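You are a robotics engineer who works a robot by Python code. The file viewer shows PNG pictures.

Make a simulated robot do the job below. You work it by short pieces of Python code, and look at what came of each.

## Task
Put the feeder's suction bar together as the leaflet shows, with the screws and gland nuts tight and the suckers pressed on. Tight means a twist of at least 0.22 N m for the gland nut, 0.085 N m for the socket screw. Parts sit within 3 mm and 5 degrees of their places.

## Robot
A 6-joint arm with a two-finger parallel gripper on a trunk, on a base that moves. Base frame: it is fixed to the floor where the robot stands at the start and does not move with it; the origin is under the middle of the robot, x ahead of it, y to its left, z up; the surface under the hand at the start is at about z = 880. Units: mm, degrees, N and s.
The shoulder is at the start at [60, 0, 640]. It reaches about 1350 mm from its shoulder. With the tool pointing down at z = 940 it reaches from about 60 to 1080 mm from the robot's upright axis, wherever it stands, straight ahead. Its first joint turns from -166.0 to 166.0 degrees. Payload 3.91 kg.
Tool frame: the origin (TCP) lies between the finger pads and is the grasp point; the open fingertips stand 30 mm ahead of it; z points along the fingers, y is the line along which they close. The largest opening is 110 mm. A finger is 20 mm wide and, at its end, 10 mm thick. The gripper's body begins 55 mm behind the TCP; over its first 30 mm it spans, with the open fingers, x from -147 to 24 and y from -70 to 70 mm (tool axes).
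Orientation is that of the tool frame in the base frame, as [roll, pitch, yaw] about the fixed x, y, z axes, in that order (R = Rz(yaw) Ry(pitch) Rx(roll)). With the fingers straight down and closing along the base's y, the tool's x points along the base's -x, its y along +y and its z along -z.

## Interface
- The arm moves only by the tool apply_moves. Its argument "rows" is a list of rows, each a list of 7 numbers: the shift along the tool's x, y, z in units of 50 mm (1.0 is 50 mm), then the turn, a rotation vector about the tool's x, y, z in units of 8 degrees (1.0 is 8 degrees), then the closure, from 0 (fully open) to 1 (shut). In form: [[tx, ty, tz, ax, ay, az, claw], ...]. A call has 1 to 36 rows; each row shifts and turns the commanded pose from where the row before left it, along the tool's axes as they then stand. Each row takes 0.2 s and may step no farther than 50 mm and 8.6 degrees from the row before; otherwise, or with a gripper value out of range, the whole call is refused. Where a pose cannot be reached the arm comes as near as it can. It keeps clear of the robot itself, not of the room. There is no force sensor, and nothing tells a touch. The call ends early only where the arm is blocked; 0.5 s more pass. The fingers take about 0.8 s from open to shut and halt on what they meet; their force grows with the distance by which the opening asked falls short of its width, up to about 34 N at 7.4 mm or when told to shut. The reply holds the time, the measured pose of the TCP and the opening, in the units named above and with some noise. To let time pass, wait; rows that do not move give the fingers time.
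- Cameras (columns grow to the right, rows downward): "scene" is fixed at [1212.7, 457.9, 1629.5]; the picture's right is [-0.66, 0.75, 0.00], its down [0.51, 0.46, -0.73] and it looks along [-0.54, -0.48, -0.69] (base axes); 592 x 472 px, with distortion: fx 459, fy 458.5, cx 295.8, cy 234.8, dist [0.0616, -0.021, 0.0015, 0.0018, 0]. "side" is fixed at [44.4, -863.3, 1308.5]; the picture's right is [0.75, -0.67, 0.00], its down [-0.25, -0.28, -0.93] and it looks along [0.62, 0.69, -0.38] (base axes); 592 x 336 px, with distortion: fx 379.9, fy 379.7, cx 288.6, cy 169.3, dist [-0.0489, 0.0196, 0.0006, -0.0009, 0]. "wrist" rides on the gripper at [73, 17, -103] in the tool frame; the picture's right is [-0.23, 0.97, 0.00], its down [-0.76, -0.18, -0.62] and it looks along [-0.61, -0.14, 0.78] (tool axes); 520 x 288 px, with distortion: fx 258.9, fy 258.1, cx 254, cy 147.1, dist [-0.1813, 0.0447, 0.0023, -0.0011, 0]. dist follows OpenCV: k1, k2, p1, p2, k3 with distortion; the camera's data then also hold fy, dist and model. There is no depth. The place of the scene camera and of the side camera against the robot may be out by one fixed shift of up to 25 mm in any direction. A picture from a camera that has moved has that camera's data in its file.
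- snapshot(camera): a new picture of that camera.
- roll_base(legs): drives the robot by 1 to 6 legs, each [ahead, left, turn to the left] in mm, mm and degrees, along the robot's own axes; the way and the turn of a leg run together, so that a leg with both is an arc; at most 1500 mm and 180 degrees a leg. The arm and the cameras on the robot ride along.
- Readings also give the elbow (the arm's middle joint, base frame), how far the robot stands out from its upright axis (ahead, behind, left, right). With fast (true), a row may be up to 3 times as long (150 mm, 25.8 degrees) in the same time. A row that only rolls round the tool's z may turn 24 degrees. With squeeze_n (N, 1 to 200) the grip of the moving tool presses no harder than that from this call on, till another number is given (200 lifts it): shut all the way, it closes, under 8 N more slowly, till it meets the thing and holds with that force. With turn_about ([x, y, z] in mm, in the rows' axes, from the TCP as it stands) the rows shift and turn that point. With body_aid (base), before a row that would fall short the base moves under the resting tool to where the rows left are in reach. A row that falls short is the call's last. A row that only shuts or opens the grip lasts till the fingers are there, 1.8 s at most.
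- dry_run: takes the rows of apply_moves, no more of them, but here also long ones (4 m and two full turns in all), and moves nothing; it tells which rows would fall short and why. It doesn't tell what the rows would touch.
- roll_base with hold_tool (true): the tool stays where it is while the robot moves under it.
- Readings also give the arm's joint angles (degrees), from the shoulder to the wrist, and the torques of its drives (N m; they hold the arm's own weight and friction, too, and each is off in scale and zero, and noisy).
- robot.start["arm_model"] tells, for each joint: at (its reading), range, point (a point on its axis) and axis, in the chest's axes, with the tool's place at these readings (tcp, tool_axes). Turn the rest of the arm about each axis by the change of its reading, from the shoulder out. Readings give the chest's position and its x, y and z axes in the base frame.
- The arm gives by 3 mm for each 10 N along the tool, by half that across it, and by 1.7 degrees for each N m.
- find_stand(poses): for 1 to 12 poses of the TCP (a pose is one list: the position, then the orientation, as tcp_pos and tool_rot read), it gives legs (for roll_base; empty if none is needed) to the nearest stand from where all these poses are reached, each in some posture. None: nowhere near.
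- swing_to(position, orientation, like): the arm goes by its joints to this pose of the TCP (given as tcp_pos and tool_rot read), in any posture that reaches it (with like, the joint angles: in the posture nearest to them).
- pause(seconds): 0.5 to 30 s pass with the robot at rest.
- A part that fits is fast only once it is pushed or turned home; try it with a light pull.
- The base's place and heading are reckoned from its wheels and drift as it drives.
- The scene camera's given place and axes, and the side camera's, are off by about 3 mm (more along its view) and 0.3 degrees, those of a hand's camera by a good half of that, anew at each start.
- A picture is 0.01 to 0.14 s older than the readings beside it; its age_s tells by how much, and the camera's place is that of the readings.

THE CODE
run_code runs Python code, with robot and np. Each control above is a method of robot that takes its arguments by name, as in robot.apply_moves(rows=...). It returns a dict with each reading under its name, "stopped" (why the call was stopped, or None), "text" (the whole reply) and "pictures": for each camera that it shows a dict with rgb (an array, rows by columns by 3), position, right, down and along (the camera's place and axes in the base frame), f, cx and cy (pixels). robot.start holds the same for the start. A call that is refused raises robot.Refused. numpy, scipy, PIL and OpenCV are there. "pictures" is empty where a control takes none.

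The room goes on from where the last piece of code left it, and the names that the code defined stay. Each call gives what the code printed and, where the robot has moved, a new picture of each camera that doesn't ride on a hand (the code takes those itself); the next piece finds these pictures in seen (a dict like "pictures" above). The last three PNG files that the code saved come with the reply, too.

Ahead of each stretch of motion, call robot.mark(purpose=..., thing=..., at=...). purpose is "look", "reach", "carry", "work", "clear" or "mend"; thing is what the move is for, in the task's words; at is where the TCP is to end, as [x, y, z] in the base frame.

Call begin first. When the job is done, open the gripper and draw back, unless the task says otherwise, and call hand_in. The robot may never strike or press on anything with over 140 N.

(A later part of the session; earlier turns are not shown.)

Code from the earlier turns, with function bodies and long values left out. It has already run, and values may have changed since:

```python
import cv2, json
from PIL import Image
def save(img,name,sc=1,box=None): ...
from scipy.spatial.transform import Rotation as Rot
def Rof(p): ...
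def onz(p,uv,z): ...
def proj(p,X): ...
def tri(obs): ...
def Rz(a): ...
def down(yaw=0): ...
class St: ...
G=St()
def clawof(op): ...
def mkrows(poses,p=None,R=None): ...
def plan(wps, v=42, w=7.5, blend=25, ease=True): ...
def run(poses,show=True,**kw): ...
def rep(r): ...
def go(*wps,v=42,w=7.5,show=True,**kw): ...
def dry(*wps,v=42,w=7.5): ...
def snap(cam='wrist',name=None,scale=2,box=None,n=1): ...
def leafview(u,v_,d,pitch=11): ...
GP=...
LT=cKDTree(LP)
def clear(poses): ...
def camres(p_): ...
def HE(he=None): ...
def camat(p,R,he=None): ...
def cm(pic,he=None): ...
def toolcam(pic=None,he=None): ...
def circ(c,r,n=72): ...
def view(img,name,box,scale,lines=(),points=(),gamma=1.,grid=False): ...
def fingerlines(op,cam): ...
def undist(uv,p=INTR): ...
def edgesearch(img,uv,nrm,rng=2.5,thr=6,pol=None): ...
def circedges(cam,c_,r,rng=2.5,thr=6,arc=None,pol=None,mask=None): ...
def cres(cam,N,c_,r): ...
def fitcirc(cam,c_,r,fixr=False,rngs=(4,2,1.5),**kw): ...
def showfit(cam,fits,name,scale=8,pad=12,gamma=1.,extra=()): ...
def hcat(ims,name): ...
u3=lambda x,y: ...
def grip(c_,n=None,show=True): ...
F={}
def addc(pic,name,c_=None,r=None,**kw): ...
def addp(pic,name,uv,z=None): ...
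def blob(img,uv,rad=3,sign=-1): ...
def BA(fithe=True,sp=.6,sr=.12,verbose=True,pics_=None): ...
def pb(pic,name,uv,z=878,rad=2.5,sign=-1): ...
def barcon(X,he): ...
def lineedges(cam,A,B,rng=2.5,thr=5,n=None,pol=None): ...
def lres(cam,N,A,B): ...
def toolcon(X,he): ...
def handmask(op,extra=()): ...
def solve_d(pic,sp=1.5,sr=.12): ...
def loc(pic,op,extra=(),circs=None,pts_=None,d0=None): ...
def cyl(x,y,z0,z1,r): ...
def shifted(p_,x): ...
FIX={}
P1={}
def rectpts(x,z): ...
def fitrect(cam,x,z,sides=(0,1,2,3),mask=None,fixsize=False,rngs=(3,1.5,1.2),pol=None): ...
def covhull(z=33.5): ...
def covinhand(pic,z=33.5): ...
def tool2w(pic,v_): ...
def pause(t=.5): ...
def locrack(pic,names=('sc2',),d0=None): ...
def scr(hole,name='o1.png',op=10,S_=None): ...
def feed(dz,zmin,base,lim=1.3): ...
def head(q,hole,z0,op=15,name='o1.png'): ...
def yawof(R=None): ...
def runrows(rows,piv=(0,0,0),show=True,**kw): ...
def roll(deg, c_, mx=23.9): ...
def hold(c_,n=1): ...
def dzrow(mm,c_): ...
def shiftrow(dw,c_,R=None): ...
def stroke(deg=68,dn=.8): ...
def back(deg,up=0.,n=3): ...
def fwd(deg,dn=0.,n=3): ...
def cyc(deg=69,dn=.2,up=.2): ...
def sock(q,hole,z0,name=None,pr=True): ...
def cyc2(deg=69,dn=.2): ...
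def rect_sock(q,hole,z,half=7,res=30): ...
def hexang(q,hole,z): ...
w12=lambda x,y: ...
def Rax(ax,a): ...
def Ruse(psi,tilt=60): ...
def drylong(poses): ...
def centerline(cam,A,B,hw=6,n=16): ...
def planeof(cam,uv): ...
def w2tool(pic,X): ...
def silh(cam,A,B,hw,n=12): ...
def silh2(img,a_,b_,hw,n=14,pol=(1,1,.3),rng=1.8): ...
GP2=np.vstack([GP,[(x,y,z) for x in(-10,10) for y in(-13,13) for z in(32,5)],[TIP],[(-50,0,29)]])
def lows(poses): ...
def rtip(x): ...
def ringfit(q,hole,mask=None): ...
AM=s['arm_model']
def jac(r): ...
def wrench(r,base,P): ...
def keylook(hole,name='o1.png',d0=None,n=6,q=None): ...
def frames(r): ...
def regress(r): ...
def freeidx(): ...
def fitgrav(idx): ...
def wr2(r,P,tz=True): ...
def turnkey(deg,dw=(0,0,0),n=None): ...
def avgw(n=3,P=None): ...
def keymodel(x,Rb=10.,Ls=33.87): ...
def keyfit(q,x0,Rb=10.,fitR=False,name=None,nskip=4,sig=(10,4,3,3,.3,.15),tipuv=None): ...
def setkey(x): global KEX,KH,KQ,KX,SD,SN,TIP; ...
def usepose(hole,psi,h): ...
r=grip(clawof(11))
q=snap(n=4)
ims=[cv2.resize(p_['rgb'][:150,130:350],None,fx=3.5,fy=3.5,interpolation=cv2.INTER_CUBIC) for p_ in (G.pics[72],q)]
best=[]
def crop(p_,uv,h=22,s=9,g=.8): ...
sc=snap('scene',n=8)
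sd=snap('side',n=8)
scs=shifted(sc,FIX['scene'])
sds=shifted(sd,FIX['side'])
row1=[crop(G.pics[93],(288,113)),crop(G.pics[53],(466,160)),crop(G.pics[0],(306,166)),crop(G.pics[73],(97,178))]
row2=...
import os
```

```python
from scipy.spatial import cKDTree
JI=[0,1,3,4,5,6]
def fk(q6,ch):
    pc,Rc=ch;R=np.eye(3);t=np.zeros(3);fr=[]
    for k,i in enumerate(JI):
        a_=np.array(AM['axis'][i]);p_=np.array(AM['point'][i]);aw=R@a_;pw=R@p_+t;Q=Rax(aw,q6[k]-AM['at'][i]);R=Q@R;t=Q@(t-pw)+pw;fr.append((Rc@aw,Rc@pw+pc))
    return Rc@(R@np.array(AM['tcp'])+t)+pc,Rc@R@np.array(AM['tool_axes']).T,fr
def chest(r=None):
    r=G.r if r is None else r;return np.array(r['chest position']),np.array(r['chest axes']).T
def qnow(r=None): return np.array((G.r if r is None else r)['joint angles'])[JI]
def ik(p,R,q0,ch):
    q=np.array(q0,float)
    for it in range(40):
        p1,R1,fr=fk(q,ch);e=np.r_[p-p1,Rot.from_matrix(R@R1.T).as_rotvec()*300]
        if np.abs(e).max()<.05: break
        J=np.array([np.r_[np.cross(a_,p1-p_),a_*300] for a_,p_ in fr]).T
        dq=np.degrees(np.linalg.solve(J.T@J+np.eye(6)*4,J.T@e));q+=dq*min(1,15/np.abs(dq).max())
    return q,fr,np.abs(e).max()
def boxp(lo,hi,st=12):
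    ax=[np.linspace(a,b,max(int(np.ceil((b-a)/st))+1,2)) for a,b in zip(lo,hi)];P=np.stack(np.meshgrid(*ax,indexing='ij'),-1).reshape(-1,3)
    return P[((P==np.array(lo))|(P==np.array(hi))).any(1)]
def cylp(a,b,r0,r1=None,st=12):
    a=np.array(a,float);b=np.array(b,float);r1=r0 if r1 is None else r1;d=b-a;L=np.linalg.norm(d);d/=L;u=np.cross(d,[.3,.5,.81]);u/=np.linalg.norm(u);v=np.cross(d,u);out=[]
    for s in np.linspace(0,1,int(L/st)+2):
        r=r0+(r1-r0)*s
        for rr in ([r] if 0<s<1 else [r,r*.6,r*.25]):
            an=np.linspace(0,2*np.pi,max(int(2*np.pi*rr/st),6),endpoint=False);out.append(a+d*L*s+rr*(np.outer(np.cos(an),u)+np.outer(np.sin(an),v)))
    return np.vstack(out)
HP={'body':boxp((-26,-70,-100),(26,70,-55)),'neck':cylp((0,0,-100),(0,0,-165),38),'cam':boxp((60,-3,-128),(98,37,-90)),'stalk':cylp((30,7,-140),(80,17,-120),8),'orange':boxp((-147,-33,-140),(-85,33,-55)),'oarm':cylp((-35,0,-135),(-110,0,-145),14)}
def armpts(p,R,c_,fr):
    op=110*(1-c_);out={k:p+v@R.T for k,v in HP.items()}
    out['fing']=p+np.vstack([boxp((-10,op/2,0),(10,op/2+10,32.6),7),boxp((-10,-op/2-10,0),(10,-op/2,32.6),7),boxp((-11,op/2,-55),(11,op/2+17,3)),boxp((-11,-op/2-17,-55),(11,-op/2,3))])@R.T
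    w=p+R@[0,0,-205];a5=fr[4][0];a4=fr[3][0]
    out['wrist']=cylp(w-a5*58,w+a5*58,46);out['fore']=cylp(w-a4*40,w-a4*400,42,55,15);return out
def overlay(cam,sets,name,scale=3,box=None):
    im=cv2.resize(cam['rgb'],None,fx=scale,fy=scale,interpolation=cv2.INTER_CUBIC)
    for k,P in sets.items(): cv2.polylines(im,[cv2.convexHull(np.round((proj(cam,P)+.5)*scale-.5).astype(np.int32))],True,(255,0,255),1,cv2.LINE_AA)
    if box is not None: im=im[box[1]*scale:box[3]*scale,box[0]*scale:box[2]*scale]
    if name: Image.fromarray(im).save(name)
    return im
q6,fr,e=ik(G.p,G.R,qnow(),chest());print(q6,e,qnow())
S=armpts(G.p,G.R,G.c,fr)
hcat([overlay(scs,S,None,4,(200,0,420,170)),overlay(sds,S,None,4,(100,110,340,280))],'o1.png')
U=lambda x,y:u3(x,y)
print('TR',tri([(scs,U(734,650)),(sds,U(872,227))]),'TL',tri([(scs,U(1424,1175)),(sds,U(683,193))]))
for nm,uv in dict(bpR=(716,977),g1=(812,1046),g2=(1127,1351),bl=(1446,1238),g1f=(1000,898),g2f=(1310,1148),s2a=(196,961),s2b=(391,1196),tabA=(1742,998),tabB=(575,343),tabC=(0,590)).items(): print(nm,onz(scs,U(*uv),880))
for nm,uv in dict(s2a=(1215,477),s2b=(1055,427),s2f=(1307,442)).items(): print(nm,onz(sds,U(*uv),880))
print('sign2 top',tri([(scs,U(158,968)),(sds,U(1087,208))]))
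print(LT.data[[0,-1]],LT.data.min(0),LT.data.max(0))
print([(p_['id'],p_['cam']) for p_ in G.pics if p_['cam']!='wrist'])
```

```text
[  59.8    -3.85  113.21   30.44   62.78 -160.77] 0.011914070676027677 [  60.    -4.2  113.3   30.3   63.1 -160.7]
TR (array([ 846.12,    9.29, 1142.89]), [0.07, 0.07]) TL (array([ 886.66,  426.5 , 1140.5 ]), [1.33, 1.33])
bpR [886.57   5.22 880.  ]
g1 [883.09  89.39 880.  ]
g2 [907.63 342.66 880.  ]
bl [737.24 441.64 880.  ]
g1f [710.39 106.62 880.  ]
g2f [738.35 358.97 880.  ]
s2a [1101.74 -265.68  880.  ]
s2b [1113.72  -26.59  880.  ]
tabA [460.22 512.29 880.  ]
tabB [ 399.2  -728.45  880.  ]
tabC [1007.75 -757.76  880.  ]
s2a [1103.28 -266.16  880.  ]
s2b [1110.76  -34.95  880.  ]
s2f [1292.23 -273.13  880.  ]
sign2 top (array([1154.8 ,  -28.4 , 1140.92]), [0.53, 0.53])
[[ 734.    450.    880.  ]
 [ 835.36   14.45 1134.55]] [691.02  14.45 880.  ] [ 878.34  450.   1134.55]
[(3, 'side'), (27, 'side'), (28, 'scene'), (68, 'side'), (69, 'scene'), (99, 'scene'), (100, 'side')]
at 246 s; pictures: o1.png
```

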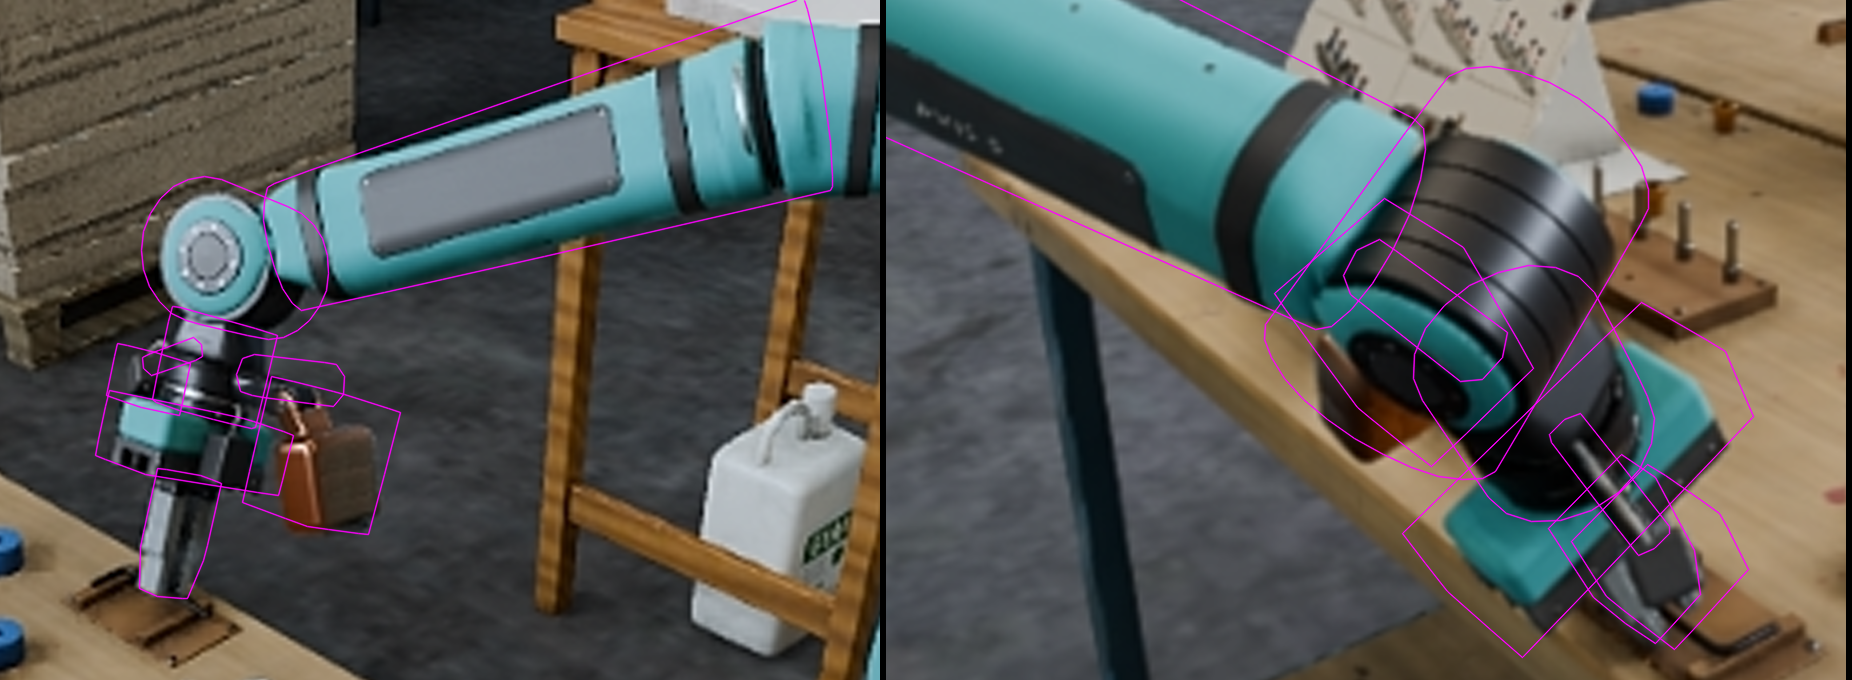

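```python
HP['cam']=boxp((62,1,-124),(94,33,-92));HP['servo']=boxp((-50,-28,-100),(-26,28,-50))
def armpts(p,R,c_,fr):
    op=110*(1-c_);out={k:p+v@R.T for k,v in HP.items()}
    out['fing']=p+np.vstack([boxp((-10,op/2,0),(10,op/2+10,32.6),7),boxp((-10,-op/2-10,0),(10,-op/2,32.6),7),boxp((-11,op/2,-55),(11,op/2+17,3)),boxp((-11,-op/2-17,-55),(11,-op/2,3))])@R.T
    w=p+R@[0,0,-205];a5=fr[4][0];a4=fr[3][0]
    out['wrist']=cylp(w-a5*50,w+a5*50,41);out['fore']=cylp(w-a4*40,w-a4*450,42,52,15);return out
def quad(a,b,c_,d,st=6):
    a,b,c_,d=[np.array(v,float) for v in(a,b,c_,d)];n=int(max(np.linalg.norm(b-a),np.linalg.norm(c_-d))/st)+2;m=int(max(np.linalg.norm(d-a),np.linalg.norm(c_-b))/st)+2
    u,v=np.meshgrid(np.linspace(0,1,n),np.linspace(0,1,m));u=u.reshape(-1,1);v=v.reshape(-1,1);return (1-u)*(1-v)*a+u*(1-v)*b+u*v*c_+(1-u)*v*d
OB={'leaf':np.vstack([quad((691,23,880),(734,446,880),(887,428,1143),(846,8,1143)),quad((697,23,880),(740,446,880),(890,428,1139),(849,8,1139)),quad((691,23,881),(734,446,881),(930,426,881),(887,5,881)),
  quad((705,107,880),(885,89,880),(822,95,1075),(822,95,1075)),quad((735,359,880),(910,342,880),(848,348,1075),(848,348,1075))]),
 'sign':np.vstack([quad((1292,-273,880),(1302,-35,880),(1155,-28,1143),(1143,-268,1143)),quad((1102,-266,881),(1113,-27,881),(1302,-35,881),(1292,-273,881)),quad((1108,-218,880),(1290,-225,880),(1180,-222,1075),(1180,-222,1075)),quad((1115,-75,880),(1298,-83,880),(1188,-78,1075),(1188,-78,1075))])}
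OT={k:cKDTree(v) for k,v in OB.items()}
def clr(p,R,c_,ch,q0=None,keys=('leaf','sign')):
    if q0 is None:
        d=p-ch[0];j1=-np.degrees(np.arctan2((ch[1].T@d)[1],(ch[1].T@d)[0]));q0=np.array([j1,20,80,0,80,0.])
        R1=fk(q0,ch)[1];x=R1.T@R[:,0];q0[5]=np.degrees(np.arctan2(x[1],x[0]))
    q,fr,e=ik(p,R,q0,ch);S=armpts(p,R,c_,fr);best=(1e9,'')
    for k,P in S.items():
        for o in keys:
            d=OT[o].query(P,distance_upper_bound=200)[0].min()
            if d<best[0]: best=(d,k+'/'+o)
    low=min((P[:,2].min()-876.7,k) for k,P in S.items() if k!='fing')
    return dict(q=q,e=e,d=round(min(best[0],200)),who=best[1],low=round(low[0]),lw=low[1],fl=S['fing'][:,2].min()-876.7)
def lean(yaw,T): # camera side goes down for T>0
    return down(yaw)@Rax([0,1,0],-T)
R_=lean(90,30);print(R_)
ch0=chest()
def stand(x,y,h=0): 
    Q=Rz(h);return Q@(ch0[0]-[.9,-1.1,0])+[x,y,0],Q@ch0[1]
for nm,gp,op in [('bushC',(802.9,-43.8,897),36),('bushD',(998.6,72.4,897),36),('blue4',(994.4,162.7,890),48)]:
  for st in [(0,0),(0,-200),(0,-300),(0,-400)]:
    ch=stand(*st);out=[]
    for T in ([0,10,20,30] if nm=='bushC' else [25,35,42,50]):
        b=None
        for yaw in ([60,75,90,105] if T else range(-180,180,15)):
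            R_=lean(yaw,T);c_=clr(np.array(gp)-R_@[0,0,26],R_,clawof(op),ch,keys=('leaf',))
            if c_['e']<1 and(b is None or c_['d']>b[1]['d']): b=(yaw,c_)
        out.append((T,None) if b is None else (T,b[0],b[1]['d'],b[1]['who'][:5],b[1]['low'],int(b[1]['q'][2])))
    print(nm,st,out)
```

```text
[[-0.   -1.    0.  ]
 [-0.87  0.    0.5 ]
 [-0.5   0.   -0.87]]
bushC (0, 0) [(0, -105, 5, 'wrist', 96, 87), (10, 60, 2, 'orang', 96, 89), (20, 60, 1, 'orang', 88, 92), (30, 60, 1, 'orang', 75, 95)]
bushC (0, -200) [(0, -180, 2, 'body/', 96, 85), (10, 60, 2, 'orang', 96, 88), (20, 60, 1, 'orang', 88, 92), (30, 60, 1, 'orang', 75, 96)]
bushC (0, -300) [(0, -105, 5, 'wrist', 96, 81), (10, 60, 2, 'orang', 96, 85), (20, 60, 1, 'orang', 88, 90), (30, 60, 1, 'orang', 75, 95)]
bushC (0, -400) [(0, -105, 8, 'wrist', 96, 75), (10, 60, 2, 'orang', 96, 80), (20, 60, 1, 'orang', 88, 86), (30, 60, 1, 'orang', 75, 91)]
bushD (0, 0) [(25, 90, 3, 'fore/', 83, 56), (35, 90, 14, 'fore/', 63, 58), (42, 75, 31, 'fore/', 45, 67), (50, 75, 49, 'fore/', 24, 70)]
bushD (0, -200) [(25, 105, 21, 'fore/', 83, 45), (35, 105, 50, 'fore/', 63, 47), (42, 90, 69, 'fore/', 45, 58), (50, 105, 76, 'fing/', 24, 50)]
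bushD (0, -300) [(25, 105, 40, 'fore/', 83, 38), (35, 105, 70, 'fore/', 63, 41), (42, 105, 76, 'fing/', 45, 44), (50, 105, 76, 'fing/', 24, 46)]
bushD (0, -400) [(25, 105, 61, 'fore/', 83, 23), (35, 90, 77, 'fing/', 63, 43), (42, 105, 76, 'fing/', 45, 34), (50, 105, 76, 'fing/', 24, 38)]
blue4 (0, 0) [(25, 105, 2, 'fore/', 76, 51), (35, 60, 2, 'fore/', 56, 72), (42, 105, 2, 'fore/', 38, 52), (50, 75, 3, 'fore/', 17, 72)]
blue4 (0, -200) [(25, 60, 2, 'fore/', 76, 59), (35, 60, 2, 'fore/', 56, 66), (42, 90, 3, 'fore/', 38, 57), (50, 105, 19, 'fore/', 17, 49)]
blue4 (0, -300) [(25, 60, 2, 'fore/', 76, 51), (35, 105, 5, 'fore/', 56, 35), (42, 105, 23, 'fore/', 38, 38), (50, 105, 43, 'fore/', 17, 41)]
blue4 (0, -400) [(25, 75, 2, 'fore/', 76, 32), (35, 90, 15, 'fore/', 56, 33), (42, 105, 52, 'fore/', 38, 19), (50, 105, 56, 'fing/', 17, 28)]
at 246 s; pictures: none, as the robot has not moved
```

```python
def search(gp,op,ch,Ts,yaws=range(-180,180,15),tz=26,top=3):
    for T in Ts:
        L=[]
        for yaw in yaws:
            R_=lean(yaw,T);c_=clr(np.array(gp)-R_@[0,0,tz],R_,clawof(op),ch,keys=('leaf',))
            if c_['e']<1: L.append((c_['d'],yaw,c_['who'][:5],c_['low'],int(c_['q'][2]),int(c_['q'][5])))
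        L.sort(reverse=True);print(' T',T,L[:top])
ch=stand(0,-370)
print('bushC');search((802.9,-43.8,897),36,ch,[-30,-20,-10,10,20,30],top=4)
print('stem4');search((739.8,-52.5,922),24,ch,[0],top=12)
print('stem4 here');search((739.8,-52.5,922),24,ch0,[0],top=12)
print('stem3');search((737.3,-103.2,922),24,ch,[0],top=24)
print('blue3');search((660.1,324.3,890),48,ch,[0],top=24)
print('suckC');search((653.6,154,886),48,ch,[0],top=24)
print('blue4')
for st in [(0,-350),(50,-350),(50,-400),(50,-450)]:
    print(st);search((994.4,162.7,891),48,stand(*st),[40,45],range(60,125,10))
```

```text
bushC
 T -30 [(38, -105, 'cam/l', 17, 89, 110), (37, -120, 'fing/', 17, 92, 126), (35, -90, 'cam/l', 17, 85, 96), (34, -75, 'cam/l', 17, 81, 83)]
 T -20 [(27, -120, 'cam/l', 46, 87, 134), (20, -105, 'cam/l', 46, 85, 118), (18, -15, 'cam/l', 46, 68, 35), (14, 0, 'wrist', 46, 66, 21)]
 T -10 [(16, -120, 'body/', 75, 82, 140), (14, -105, 'cam/l', 75, 81, 124), (8, -15, 'wrist', 75, 72, 36), (5, -30, 'cam/l', 75, 74, 50)]
 T 10 [(8, 165, 'wrist', 96, 72, -143), (5, 45, 'body/', 96, 83, -23), (5, -30, 'body/', 96, 81, 57), (4, 150, 'orang', 96, 74, -129)]
 T 20 [(15, 165, 'orang', 88, 68, -144), (14, -180, 'wrist', 88, 66, -158), (3, 30, 'body/', 88, 89, -8), (3, -165, 'wrist', 88, 65, -171)]
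 T 30 [(22, -180, 'orang', 75, 61, -157), (16, 165, 'orang', 75, 64, -144), (12, -165, 'fore/', 75, 60, -171), (5, 150, 'orang', 75, 68, -131)]
stem4
 T 0 [(23, -75, 'body/', 121, 84, 99), (21, -150, 'cam/l', 121, 84, 174), (14, 105, 'orang', 121, 84, -80), (13, -165, 'body/', 121, 84, -170), (11, -90, 'cam/l', 121, 84, 114), (9, 120, 'body/', 121, 84, -95), (9, -60, 'body/', 121, 84, 84), (8, 15, 'orang', 121, 84, 9), (3, 165, 'body/', 121, 84, -140), (3, 150, 'body/', 121, 84, -125), (3, 0, 'body/', 121, 84, 24), (3, -15, 'body/', 121, 84, 39)]
stem4 here
 T 0 [(23, -75, 'body/', 121, 92, 70), (21, -150, 'cam/l', 121, 92, 145), (14, 105, 'orang', 121, 92, -109), (13, -165, 'body/', 121, 92, 160), (11, -90, 'cam/l', 121, 92, 85), (9, 120, 'body/', 121, 92, -124), (9, -60, 'body/', 121, 92, 55), (8, 15, 'orang', 121, 92, -19), (3, 165, 'body/', 121, 92, -169), (3, 150, 'body/', 121, 92, -154), (3, 0, 'body/', 121, 92, -4), (3, -15, 'body/', 121, 92, 10)]
stem3
 T 0 [(59, -60, 'body/', 121, 87, 81), (57, -150, 'body/', 121, 87, 171), (52, 165, 'body/', 121, 87, -143), (52, -15, 'body/', 121, 87, 36), (51, 135, 'body/', 121, 87, -113), (51, -45, 'body/', 121, 87, 66), (49, 0, 'body/', 121, 87, 21), (49, -135, 'cam/l', 121, 87, 156), (49, -180, 'body/', 121, 87, -158), (48, 15, 'body/', 121, 87, 6), (48, -165, 'body/', 121, 87, -173), (47, 150, 'body/', 121, 87, -128), (47, -30, 'body/', 121, 87, 51), (44, 120, 'orang', 121, 87, -98), (40, -75, 'cam/l', 121, 87, 96), (36, -120, 'cam/l', 121, 87, 141), (31, -105, 'cam/l', 121, 87, 126), (27, -90, 'cam/l', 121, 87, 111), (24, 30, 'orang', 121, 87, -8), (21, 105, 'orang', 121, 87, -83), (2, 75, 'orang', 121, 87, -53), (2, 45, 'orang', 121, 87, -23), (1, 90, 'orang', 121, 87, -68), (1, 60, 'orang', 121, 87, -38)]
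blue3
 T 0 [(38, 165, 'cam/l', 89, 59, -115), (38, 150, 'fing/', 89, 59, -100), (34, -180, 'cam/l', 89, 59, -130), (33, -150, 'fing/', 89, 59, -160), (32, 135, 'fing/', 89, 59, -85), (32, -165, 'cam/l', 89, 59, -145), (29, -135, 'fing/', 89, 59, -175), (28, 120, 'fing/', 89, 59, -70), (27, 90, 'fing/', 89, 59, -40), (27, -90, 'fing/', 89, 59, 139), (26, 105, 'fing/', 89, 59, -55), (26, 75, 'fing/', 89, 59, -25), (26, -75, 'fing/', 89, 59, 124), (26, -105, 'fing/', 89, 59, 154), (26, -120, 'fing/', 89, 59, 169), (21, 60, 'orang', 89, 59, -10), (3, -60, 'orang', 89, 59, 109), (2, 45, 'orang', 89, 59, 4), (1, 30, 'orang', 89, 59, 19), (1, 15, 'orang', 89, 59, 34), (1, 0, 'orang', 89, 59, 49), (1, -15, 'orang', 89, 59, 64), (1, -30, 'orang', 89, 59, 79), (1, -45, 'orang', 89, 59, 94)]
suckC
 T 0 [(27, 165, 'cam/l', 85, 81, -123), (27, 150, 'fing/', 85, 81, -108), (23, -150, 'fing/', 85, 81, -168), (23, -180, 'cam/l', 85, 81, -138), (21, 135, 'fing/', 85, 81, -93), (21, -165, 'cam/l', 85, 81, -153), (18, -135, 'fing/', 85, 81, 176), (17, 120, 'fing/', 85, 81, -78), (16, 90, 'fing/', 85, 81, -48), (16, -90, 'fing/', 85, 81, 131), (15, 105, 'fing/', 85, 81, -63), (15, 75, 'fing/', 85, 81, -33), (15, -75, 'fing/', 85, 81, 116), (15, -105, 'fing/', 85, 81, 146), (15, -120, 'fing/', 85, 81, 161), (10, 60, 'orang', 85, 81, -18), (2, -60, 'orang', 85, 81, 101), (1, 45, 'orang', 85, 81, -3), (1, 30, 'orang', 85, 81, 11), (1, 15, 'orang', 85, 81, 26), (1, 0, 'orang', 85, 81, 41), (0, -15, 'orang', 85, 81, 56), (0, -30, 'orang', 85, 81, 71), (0, -45, 'orang', 85, 81, 86)]
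blue4
(0, -350)
 T 40 [(36, 110, 'fore/', 44, 21, -82), (27, 100, 'fore/', 44, 35, -79), (19, 90, 'fore/', 44, 44, -73)]
 T 45 [(48, 110, 'fore/', 31, 25, -84), (40, 100, 'fore/', 31, 39, -81), (32, 90, 'fore/', 31, 47, -76)]
(50, -350)
 T 40 [(33, 120, 'fore/', 44, 33, -93), (29, 110, 'fore/', 44, 43, -88), (25, 100, 'fore/', 44, 50, -82)]
 T 45 [(45, 120, 'fore/', 31, 35, -93), (42, 110, 'fore/', 31, 45, -90), (38, 100, 'fore/', 31, 52, -85)]
(50, -400)
 T 40 [(50, 120, 'fore/', 44, 22, -87), (42, 110, 'fore/', 44, 36, -84), (35, 100, 'fore/', 44, 45, -79)]
 T 45 [(58, 120, 'fing/', 31, 25, -88), (55, 110, 'fore/', 31, 38, -86), (48, 100, 'fore/', 31, 47, -81)]
(50, -450)
 T 40 [(56, 110, 'fing/', 44, 25, -79), (46, 100, 'fore/', 44, 37, -74), (35, 90, 'fore/', 44, 45, -68)]
 T 45 [(57, 110, 'fing/', 31, 29, -81), (56, 100, 'fing/', 31, 41, -77), (49, 90, 'fore/', 31, 49, -72)]
at 246 s; pictures: none, as the robot has not moved
```

```python
_ap=armpts
def armpts(p,R,c_,fr):
    out=_ap(p,R,c_,fr);s=fr[1][1];e_=fr[2][1];out['upper']=cylp(s+(e_-s)*.12,s+(e_-s)*.85,62,62,15);out['elbow']=cylp(e_-fr[2][0]*75,e_+fr[2][0]*75,75,75,20);return out
OB['edge']=quad((399,-728,877),(460,512,877),(460,512,835),(399,-728,835));OT['edge']=cKDTree(OB['edge'])
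q6,fr,e=ik(G.p,G.R,qnow(),chest());S=armpts(G.p,G.R,G.c,fr)
S={k:S[k] for k in('upper','elbow','fore','wrist')};S['base']=circ([0,0,250],305,40);S['base0']=circ([0,0,0],305,40);S['newbase']=circ([0,-420,0],305,40)
overlay(scs,S,'o1.png',2)
for nm,uv in dict(l1=(1012,458),l2=(1217,562),pal=(622,275),pal2=(860,175),can=(1175,490)).items(): print(nm,onz(scs,U(*uv),0))
def clr2(gp,yaw,T,op,st,tz=26):
    R_=lean(yaw,T);p=np.array(gp)-R_@[0,0,tz];ch=stand(*st);a=clr(p,R_,clawof(op),ch,keys=('leaf','sign'));b=clr(p,R_,clawof(op),ch,keys=('edge',))
    return (yaw,T,'e%.0f'%a['e'],a['d'],a['who'],'edge',b['d'],'low',a['low'],np.round(a['q']).astype(int).tolist())
for st in [(0,-350),(0,-400),(-30,-400),(30,-400),(0,-450)]:
    print(st)
    for yaw,T in[(90,45),(100,45),(90,48)]: print('  blue4',clr2((994.4,162.7,891),yaw,T,48,st))
    for yaw,T in[(-80,-27),(-100,-27),(90,35)]: print('  D',clr2((998.6,72.4,897),yaw,T,36,st))
    print('  blue3',clr2((660.1,324.3,890),150,0,48,st))
```

```text
l1 [ -847.73 -1003.52     0.  ]
l2 [-816.71 -481.22    0.  ]
pal [ -861.98 -2277.74     0.  ]
pal2 [-1733.66 -2236.26     0.  ]
can [-972.2  -675.61    0.  ]
(0, -350)
  blue4 (90, 45, 'e0', 32, 'fore/leaf', 'edge', 12, 'low', -236, [-20, 45, 48, 44, 74, -77])
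  blue4 (100, 45, 'e0', 40, 'fore/leaf', 'edge', 3, 'low', -244, [-20, 49, 39, 44, 84, -82])
  blue4 (90, 48, 'e0', 39, 'fore/leaf', 'edge', 15, 'low', -236, [-20, 44, 50, 47, 73, -79])
  D (-80, -27, 'e0', 54, 'fore/leaf', 'edge', 1, 'low', -241, [-18, 47, 37, 27, 91, 100])
  D (-100, -27, 'e0', 43, 'fore/leaf', 'edge', 33, 'low', -231, [-19, 41, 48, 24, 78, 116])
  D (90, 35, 'e0', 73, 'fore/leaf', 'edge', 22, 'low', -233, [-17, 43, 48, 34, 80, -76])
  blue3 (150, 0, 'e0', 38, 'fing/leaf', 'edge', 113, 'low', -216, [-48, 32, 63, 0, 85, -102])
(0, -400)
  blue4 (90, 45, 'e0', 41, 'fore/leaf', 'edge', 3, 'low', -241, [-23, 48, 42, 43, 74, -73])
  blue4 (100, 45, 'e0', 52, 'fore/leaf', 'edge', 1, 'low', -251, [-23, 53, 31, 44, 85, -77])
  blue4 (90, 48, 'e0', 48, 'fore/leaf', 'edge', 3, 'low', -240, [-23, 47, 44, 46, 73, -75])
  D (-80, -27, 'e0', 54, 'orange/sign', 'edge', 1, 'low', -248, [-21, 51, 30, 27, 93, 104])
  D (-100, -27, 'e0', 49, 'fore/leaf', 'edge', 15, 'low', -236, [-22, 44, 43, 23, 79, 120])
  D (90, 35, 'e0', 77, 'fing/leaf', 'edge', 6, 'low', -237, [-20, 45, 43, 33, 80, -73])
  blue3 (150, 0, 'e0', 38, 'fing/leaf', 'edge', 113, 'low', -224, [-50, 37, 55, 0, 89, -100])
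(-30, -400)
  blue4 (90, 45, 'e0', 43, 'fore/leaf', 'edge', 3, 'low', -251, [-22, 53, 31, 42, 78, -70])
  blue4 (100, 45, 'e4', 56, 'fing/leaf', 'edge', 1, 'low', -270, [-22, 58, 22, 44, 89, -75])
  blue4 (90, 48, 'e0', 50, 'fore/leaf', 'edge', 2, 'low', -249, [-22, 52, 34, 45, 76, -72])
  D (-80, -27, 'e6', 54, 'orange/sign', 'edge', 1, 'low', -263, [-20, 69, -5, 28, 109, 111])
  D (-100, -27, 'e0', 50, 'fore/leaf', 'edge', 2, 'low', -245, [-21, 50, 33, 23, 83, 121])
  D (90, 35, 'e0', 77, 'fing/leaf', 'edge', 3, 'low', -246, [-19, 51, 33, 33, 84, -71])
  blue3 (150, 0, 'e0', 38, 'fing/leaf', 'edge', 113, 'low', -228, [-49, 39, 50, 0, 91, -101])
(30, -400)
  blue4 (90, 45, 'e0', 40, 'fore/leaf', 'edge', 5, 'low', -234, [-24, 43, 50, 43, 71, -75])
  blue4 (100, 45, 'e0', 49, 'fore/leaf', 'edge', 1, 'low', -241, [-23, 48, 42, 44, 81, -80])
  blue4 (90, 48, 'e0', 48, 'fore/leaf', 'edge', 8, 'low', -233, [-23, 43, 52, 47, 70, -78])
  D (-80, -27, 'e0', 54, 'orange/sign', 'edge', 2, 'low', -238, [-22, 45, 41, 26, 88, 102])
  D (-100, -27, 'e0', 48, 'fore/leaf', 'edge', 25, 'low', -229, [-22, 40, 51, 23, 75, 119])
  D (90, 35, 'e0', 77, 'fing/leaf', 'edge', 17, 'low', -230, [-20, 41, 51, 34, 77, -74])
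  blue3 (150, 0, 'e0', 38, 'fing/leaf', 'edge', 113, 'low', -220, [-52, 34, 59, 0, 87, -98])
(0, -450)
  blue4 (90, 45, 'e0', 51, 'fore/leaf', 'edge', 3, 'low', -248, [-26, 52, 34, 41, 75, -69])
  blue4 (100, 45, 'e0', 56, 'fing/leaf', 'edge', 2, 'low', -262, [-25, 61, 17, 43, 88, -71])
  blue4 (90, 48, 'e0', 52, 'body/leaf', 'edge', 2, 'low', -247, [-25, 51, 37, 45, 73, -71])
  D (-80, -27, 'e0', 54, 'orange/sign', 'edge', 2, 'low', -260, [-24, 59, 15, 27, 98, 109])
  D (-100, -27, 'e0', 56, 'fore/leaf', 'edge', 1, 'low', -242, [-24, 48, 36, 22, 80, 124])
  D (90, 35, 'e0', 77, 'fing/leaf', 'edge', 1, 'low', -243, [-22, 48, 37, 32, 81, -69])
  blue3 (150, 0, 'e0', 38, 'fing/leaf', 'edge', 101, 'low', -233, [-52, 43, 44, 0, 93, -98])
at 246 s; pictures: o1.png
```

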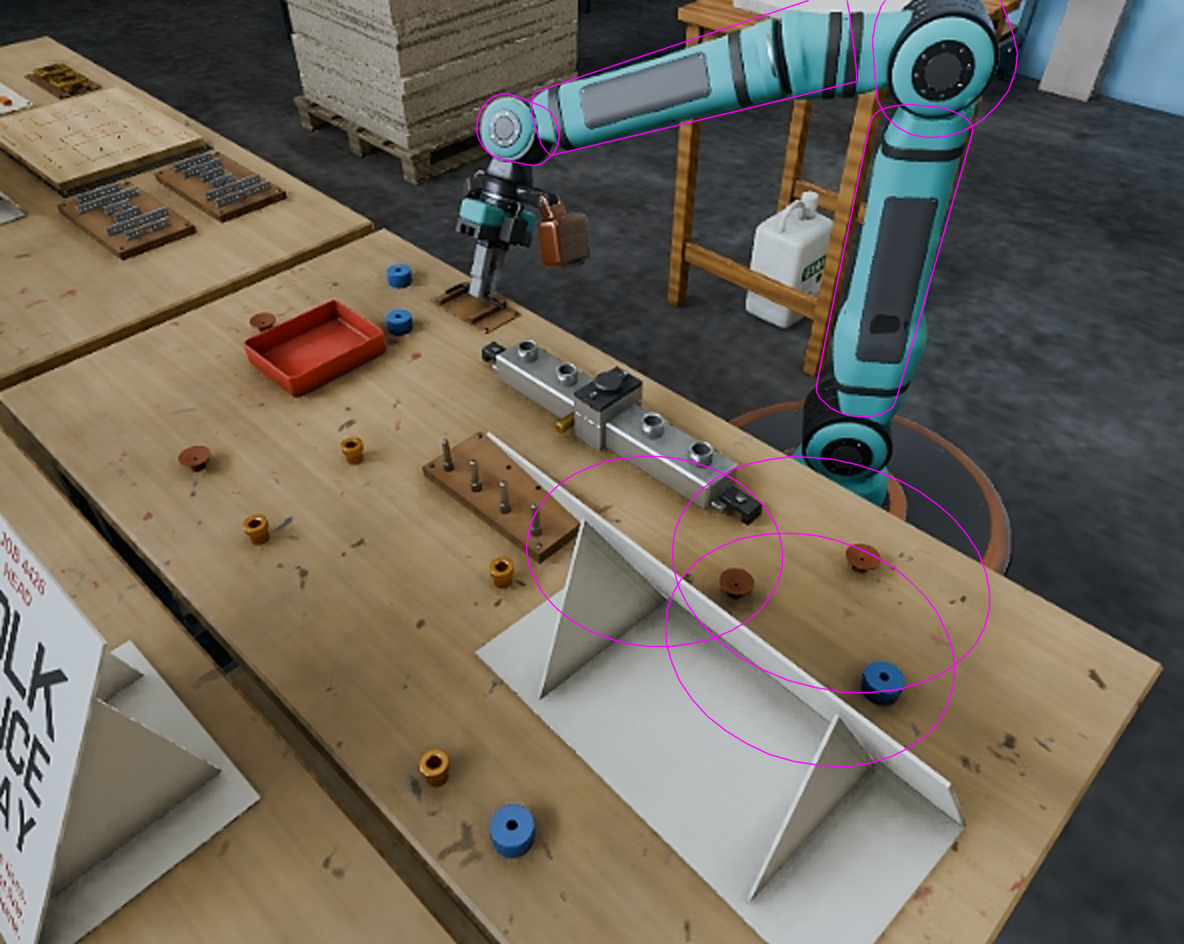

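```python
def clr(p,R,c_,ch,q0=None,keys=('leaf','sign','edge')):
    if q0 is None:
        d=p-ch[0];j1=-np.degrees(np.arctan2((ch[1].T@d)[1],(ch[1].T@d)[0]));q0=np.array([j1,20,80,0,80,0.])
        R1=fk(q0,ch)[1];x=R1.T@R[:,0];q0[5]=np.degrees(np.arctan2(x[1],x[0]))
    q,fr,e=ik(p,R,q0,ch);S=armpts(p,R,c_,fr);D={}
    for o in keys:
        D[o]=min((round(min(OT[o].query(P,distance_upper_bound=150)[0].min(),150)),k) for k,P in S.items() if k!='elbow' and(k=='upper')==(o=='edge') or (o=='edge' and k=='elbow'))
    low=min((round(P[:,2].min()-876.7),k) for k,P in S.items() if k not in('fing','upper'))
    return dict(q=q,e=e,D=D,d=min(v[0] for v in D.values()),low=low,S=S)
res=[]
for st in [(x,y) for x in(0,40,80) for y in(-250,-300,-350,-400,-450)]:
    ch=stand(*st);b=None
    for yaw in(60,70,80,90,100):
        for T in(46,50):
            R_=lean(yaw,T);a=clr(np.array((994.4,162.7,892))-R_@[0,0,28],R_,clawof(48),ch)
            if a['e']<1 and(b is None or a['d']>b[0]): b=(a['d'],yaw,T,a['D'],a['low'],np.round(a['q']).astype(int).tolist())
    print(st,b)
```

```text
(0, -250) (27, 90, 50, {'leaf': (27, 'fore'), 'sign': (116, 'body'), 'edge': (42, 'upper')}, (20, 'cam'), [-14, 40, 58, 50, 75, -87])
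(0, -300) (31, 90, 50, {'leaf': (36, 'fore'), 'sign': (116, 'body'), 'edge': (31, 'upper')}, (20, 'cam'), [-17, 42, 54, 50, 73, -84])
(0, -350) (34, 80, 50, {'leaf': (34, 'fore'), 'sign': (120, 'body'), 'edge': (46, 'upper')}, (20, 'cam'), [-20, 40, 57, 48, 62, -75])
(0, -400) (31, 80, 50, {'leaf': (40, 'body'), 'sign': (120, 'body'), 'edge': (31, 'upper')}, (20, 'cam'), [-23, 42, 53, 47, 62, -72])
(0, -450) (27, 70, 50, {'leaf': (27, 'cam'), 'sign': (128, 'body'), 'edge': (39, 'upper')}, (20, 'cam'), [-27, 42, 54, 42, 52, -60])
(40, -250) (27, 90, 50, {'leaf': (27, 'fore'), 'sign': (116, 'body'), 'edge': (46, 'upper')}, (20, 'cam'), [-15, 35, 66, 51, 72, -89])
(40, -300) (36, 90, 50, {'leaf': (36, 'fore'), 'sign': (116, 'body'), 'edge': (36, 'upper')}, (20, 'cam'), [-18, 37, 63, 51, 70, -86])
(40, -350) (34, 80, 50, {'leaf': (34, 'fore'), 'sign': (120, 'body'), 'edge': (48, 'upper')}, (20, 'cam'), [-21, 35, 65, 50, 59, -78])
(40, -400) (35, 80, 50, {'leaf': (40, 'body'), 'sign': (120, 'body'), 'edge': (35, 'upper')}, (20, 'cam'), [-24, 38, 61, 48, 58, -74])
(40, -450) (27, 70, 50, {'leaf': (27, 'cam'), 'sign': (128, 'body'), 'edge': (42, 'upper')}, (20, 'cam'), [-28, 37, 62, 43, 48, -62])
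(80, -250) (28, 90, 50, {'leaf': (28, 'fore'), 'sign': (116, 'body'), 'edge': (41, 'upper')}, (20, 'cam'), [-15, 31, 73, 52, 70, -91])
(80, -300) (33, 90, 50, {'leaf': (36, 'fore'), 'sign': (116, 'body'), 'edge': (33, 'upper')}, (20, 'cam'), [-18, 32, 70, 52, 68, -88])
(80, -350) (34, 80, 50, {'leaf': (34, 'fore'), 'sign': (120, 'body'), 'edge': (42, 'upper')}, (20, 'cam'), [-22, 31, 72, 51, 57, -79])
(80, -400) (32, 80, 50, {'leaf': (40, 'body'), 'sign': (120, 'body'), 'edge': (32, 'upper')}, (20, 'cam'), [-25, 33, 69, 49, 56, -76])
(80, -450) (27, 70, 50, {'leaf': (27, 'cam'), 'sign': (128, 'body'), 'edge': (37, 'upper')}, (20, 'cam'), [-29, 33, 69, 45, 46, -64])
at 246 s; pictures: none, as the robot has not moved
```

```python
def check(poses,ch=None,keys=('leaf','sign','edge'),step=1):
    ch=chest() if ch is None else ch;q=qnow();out=[];worst=(999,);lo=(999,);J=[]
    for i,(p,R,c_) in enumerate(poses):
        a=clr(p,R,c_,ch,q,keys);q=a['q'];J.append(q)
        for k,v in a['D'].items():
            if v[0]<worst[0]: worst=(v[0],k,v[1],i)
        if a['low'][0]<lo[0]: lo=(*a['low'],i)
        if a['e']>1: print('unreached',i,a['e'])
    J=np.array(J);print(len(poses),'rows; nearest',worst,'lowest',lo,'q min',np.round(J.min(0)).astype(int).tolist(),'max',np.round(J.max(0)).astype(int).tolist())
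    return worst[0]
def slerp(A,B,f): return A@Rot.from_rotvec(f*Rot.from_matrix(A.T@B).as_rotvec()).as_matrix()
BA_=np.array([785.6,-314.6,901.5]);Rg=down(15)
p1=G.p-G.R[:,2]*40;tgt=BA_+[0,0,45]
poses=plan([(p1,None,None),((560,-400,1000),slerp(G.R,Rg,.45),clawof(38)),(tgt+[-25,-10,35],slerp(G.R,Rg,.97),None),(tgt,Rg,None)])
if check(poses)>25:
    robot.mark(purpose='clear',thing='hex key',at=p1.tolist());run(poses[:2],show=False) if False else None
    robot.mark(purpose='reach',thing='bush',at=(BA_+[0,0,26]).tolist())
    run(poses);q=snap(name='o1.png',scale=3,n=6)
```

```text
14 rows; nearest (150, 'leaf', 'body', 0) lowest (72, 'body', 0) q min [23, -5, 78, 0, 64, -161] max [61, 20, 112, 30, 83, -38]
t 248.9 tcp [784.0, -314.7, 946.8] err [-1.6 -0.1  0.3] rot err [0.25, -0.14, 0.3] open 37.7 q [23.6, 18.9, 0.0, 79.1, 0.3, 81.9, -38.8] tq [-0.27, -44.1, 0.77, -20.3, -0.2, 0.28, -0.03]
at 249 s; pictures: scene, side, o1.png
```

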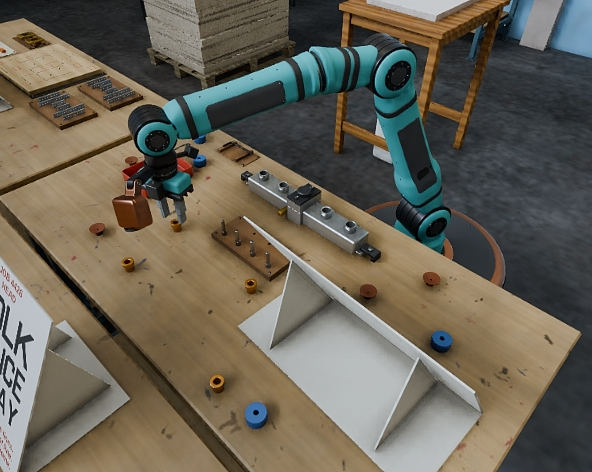

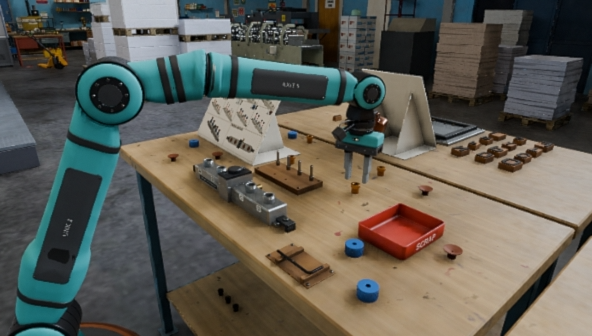

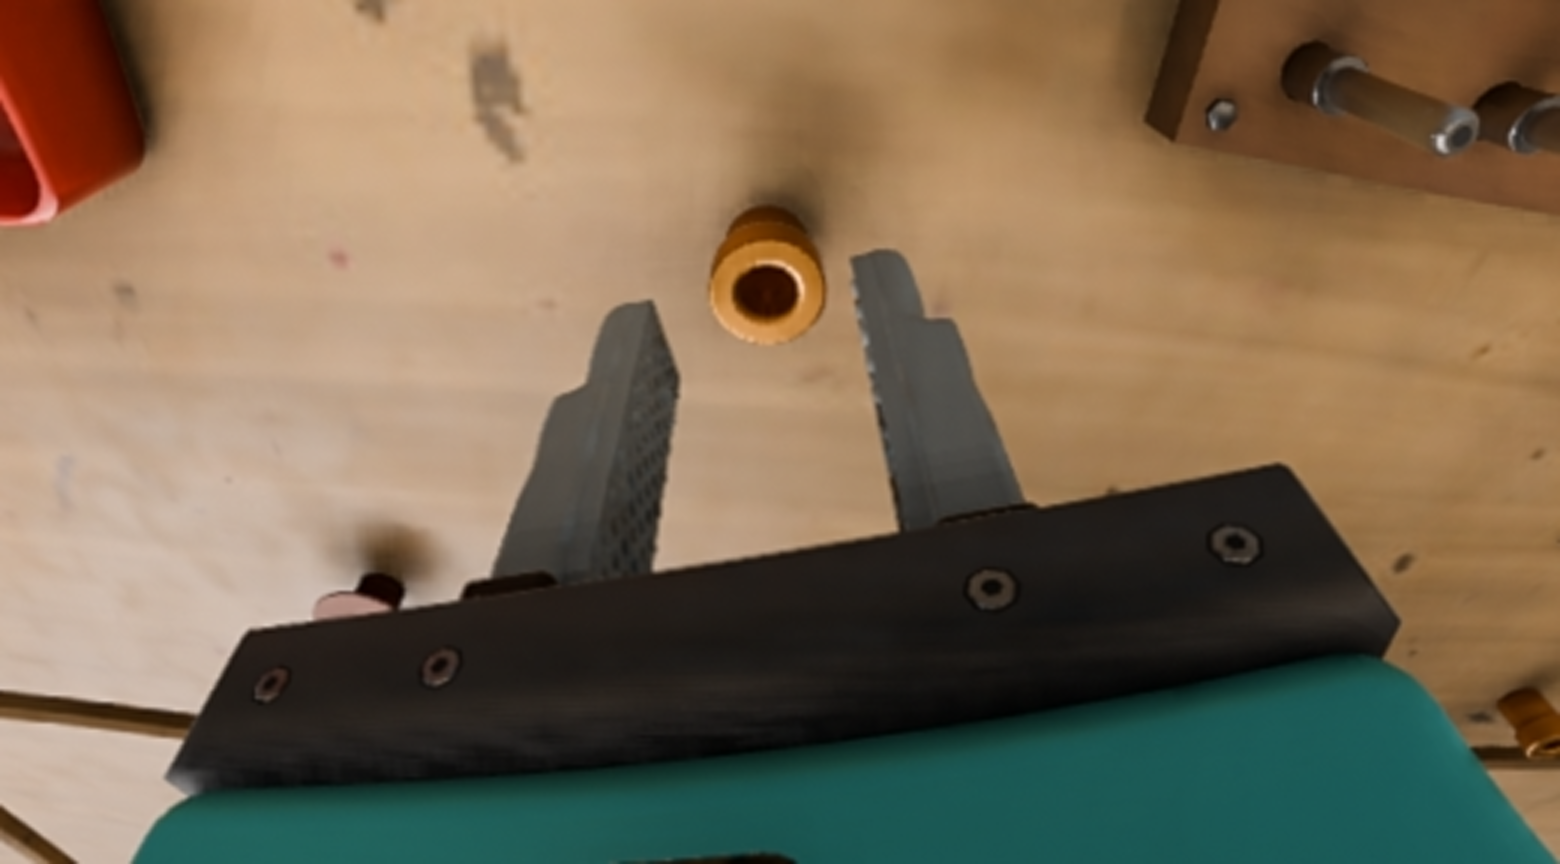

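```python
c=cm(q);qA=q
for zt in(900.7,901.7,902.7):
    ft=fitcirc(c,onz(c,U(767,292),zt),12.3,pol=(0.2,0,-1),arc=(180,110),rngs=(3,2,1.5))
    fi=fitcirc(c,onz(c,U(766,292),zt),6.9,pol=(1,1,1),rngs=(2,1.5,1.5))
    print(zt,ft['c'],ft['r'],fi['c'],fi['r'])
zt=901.7;ft=fitcirc(c,onz(c,U(767,292),zt),12.3,pol=(0.2,0,-1) if 0 else (0,0.3,1),arc=(180,110),rngs=(3,2,1.5));fi=fitcirc(c,onz(c,U(766,292),zt),6.9,pol=(1,1,1),rngs=(2,1.5,1.5))
fb=fitcirc(c,[*ft['c'][:2],876.7],10,pol=(1,1,1),arc=(0,75),rngs=(3,2,1.5))
fb2=fitcirc(c,[*ft['c'][:2],876.7],10,fixr=True,pol=(1,1,1),arc=(0,75),rngs=(3,2,1.5))
ff=fitcirc(c,[*ft['c'][:2],893.7],12.4,fixr=True,pol=(-1,-1,-1),arc=(0,40),thr=3,rngs=(2,1.5))
hcat([showfit(c,[ft,fi,fb,fb2,ff],None,12,8,.7),view(c['rgb'],None,(228,60,284,124),12,gamma=.7)],'o1.png')
view(c['rgb'],'o2.png',(420,0,520,65),12,gamma=.7);
```

```text
900.7 [ 787.81 -313.93  900.7 ] 12.102274893110875 [ 787.82 -313.9   900.7 ] 7.086438946166979
901.7 [ 787.29 -313.94  901.7 ] 12.023928656098427 [ 787.3  -313.92  901.7 ] 7.035565678043731
902.7 [ 786.77 -313.97  902.7 ] 11.942447325874758 [ 786.78 -313.94  902.7 ] 6.985138254769297
  c [ 787.12 -312.73  901.7 ] r 11.97 rms 0.38 n 47
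  c [ 787.3  -313.92  901.7 ] r 7.04 rms 0.17 n 48
  c [ 786.84 -313.48  876.7 ] r 9.96 rms 0.02 n 25
  c [ 786.89 -313.46  876.7 ] r 10.00 rms 0.14 n 25
  c [ 786.19 -313.56  893.7 ] r 12.40 rms 0.23 n 18
at 249 s; pictures: o1.png, o2.png
```

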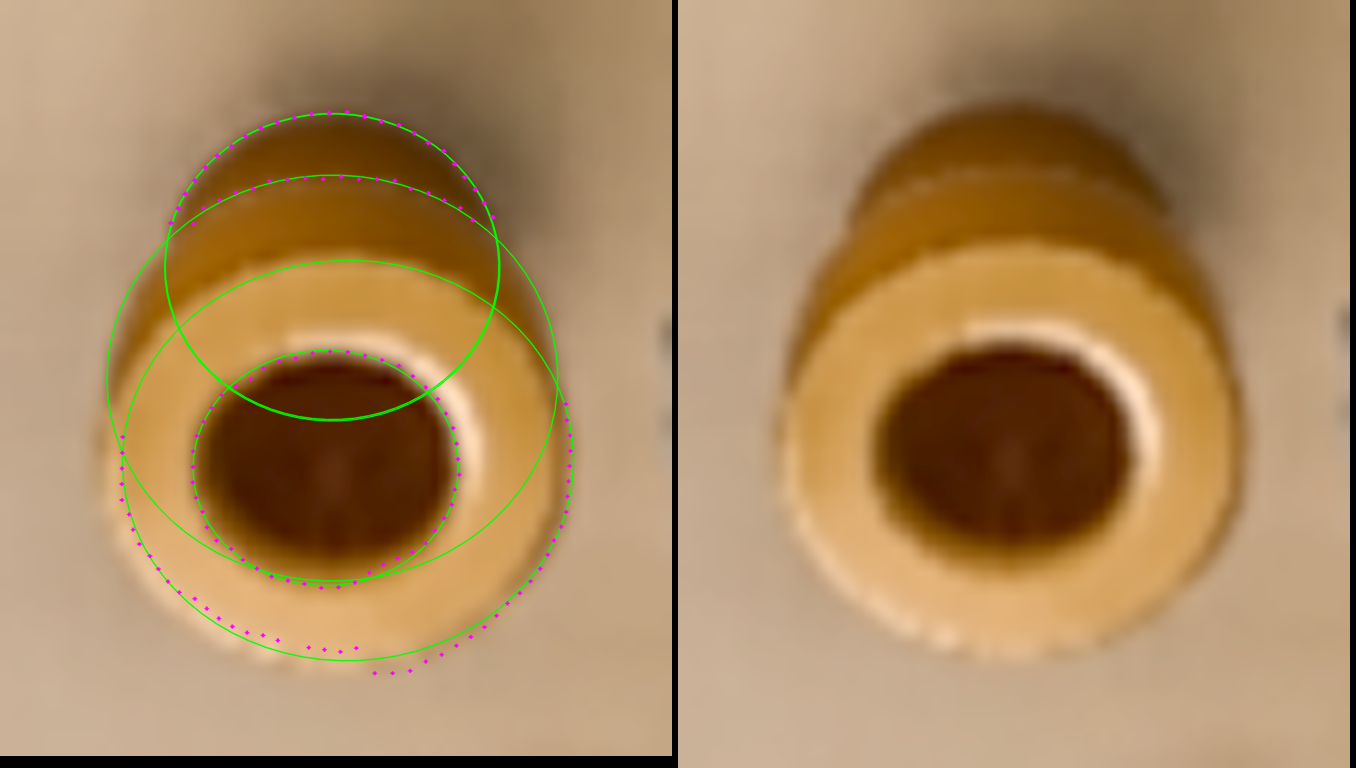

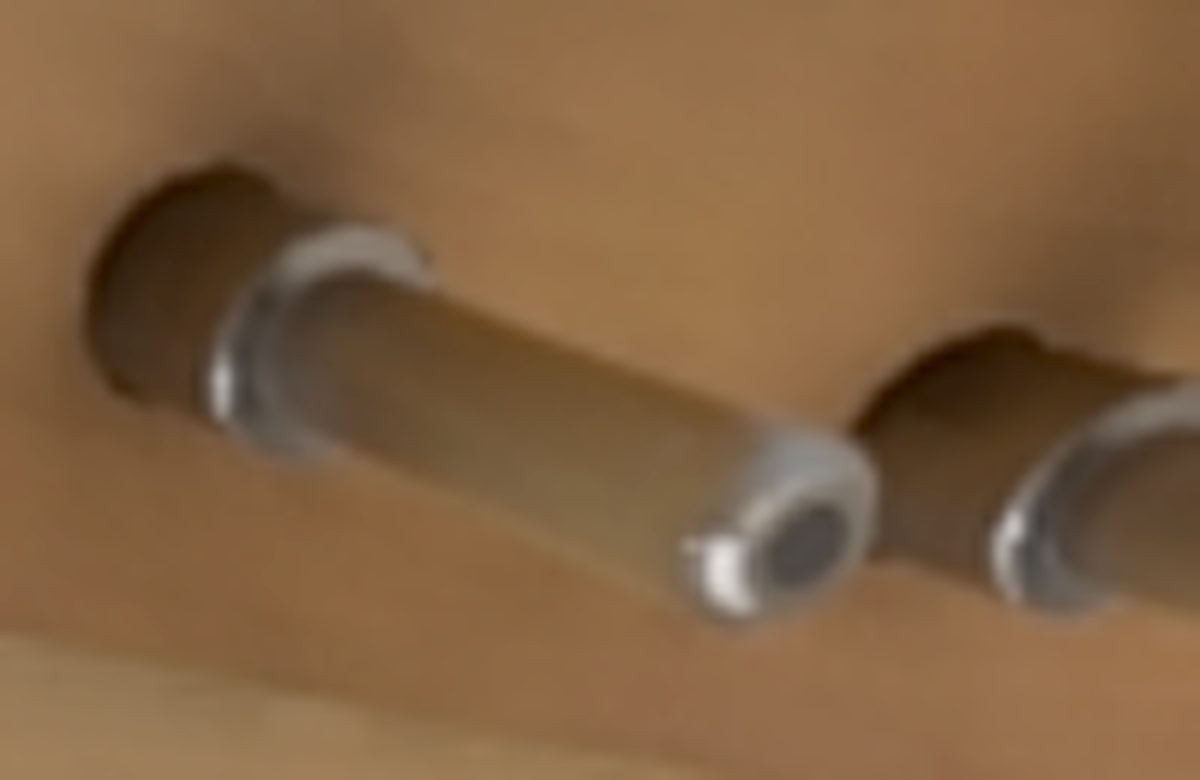

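```python
BH=25.5;BF=7.8
ctr=np.array([786.9,-313.6,876.7+BH]);GT=np.array([0,-.8,26.4])  # bush top centre in the tool frame
pg=ctr-G.R@GT
go((pg,None,clawof(33)));grip(1,20)
q1=snap(n=4);c=cm(q1);tc=toolcam(q1)
fi=fitcirc(c,tool2w(dict(q1,d=np.zeros(6)),GT),7.0,pol=(1,1,1),rngs=(3,2,1.5));print('in hand',G.R.T@(fi['c']-G.p),fi['r'])
hcat([showfit(c,[fi],None,10,25,.7)],'o1.png')
```

```text
t 249.8 tcp [785.3, -310.9, 929.0] err [-1.39  1.93  0.4 ] rot err [0.36, 0.2, 0.3] open 32.7 q [23.4, 19.1, 0.0, 80.6, 0.3, 80.3, -38.7] tq [-0.21, -44.14, 0.74, -20.8, -0.17, 0.26, -0.03]
t 250.7 tcp [785.0, -311.2, 930.5] err [-1.69  1.63  1.9 ] rot err [0.08, -0.29, 0.2] open 23.9 q [23.4, 19.0, 0.0, 80.7, 0.2, 80.0, -38.7] tq [0.68, -43.27, 0.73, -19.88, -0.38, 0.4, -0.02]
in hand [ 1.97 -0.98 26.4 ] 7.0373262820154965
  c [ 785.04 -314.28  902.2 ] r 7.04 rms 0.28 n 53
at 251 s; pictures: scene, side, o1.png
```

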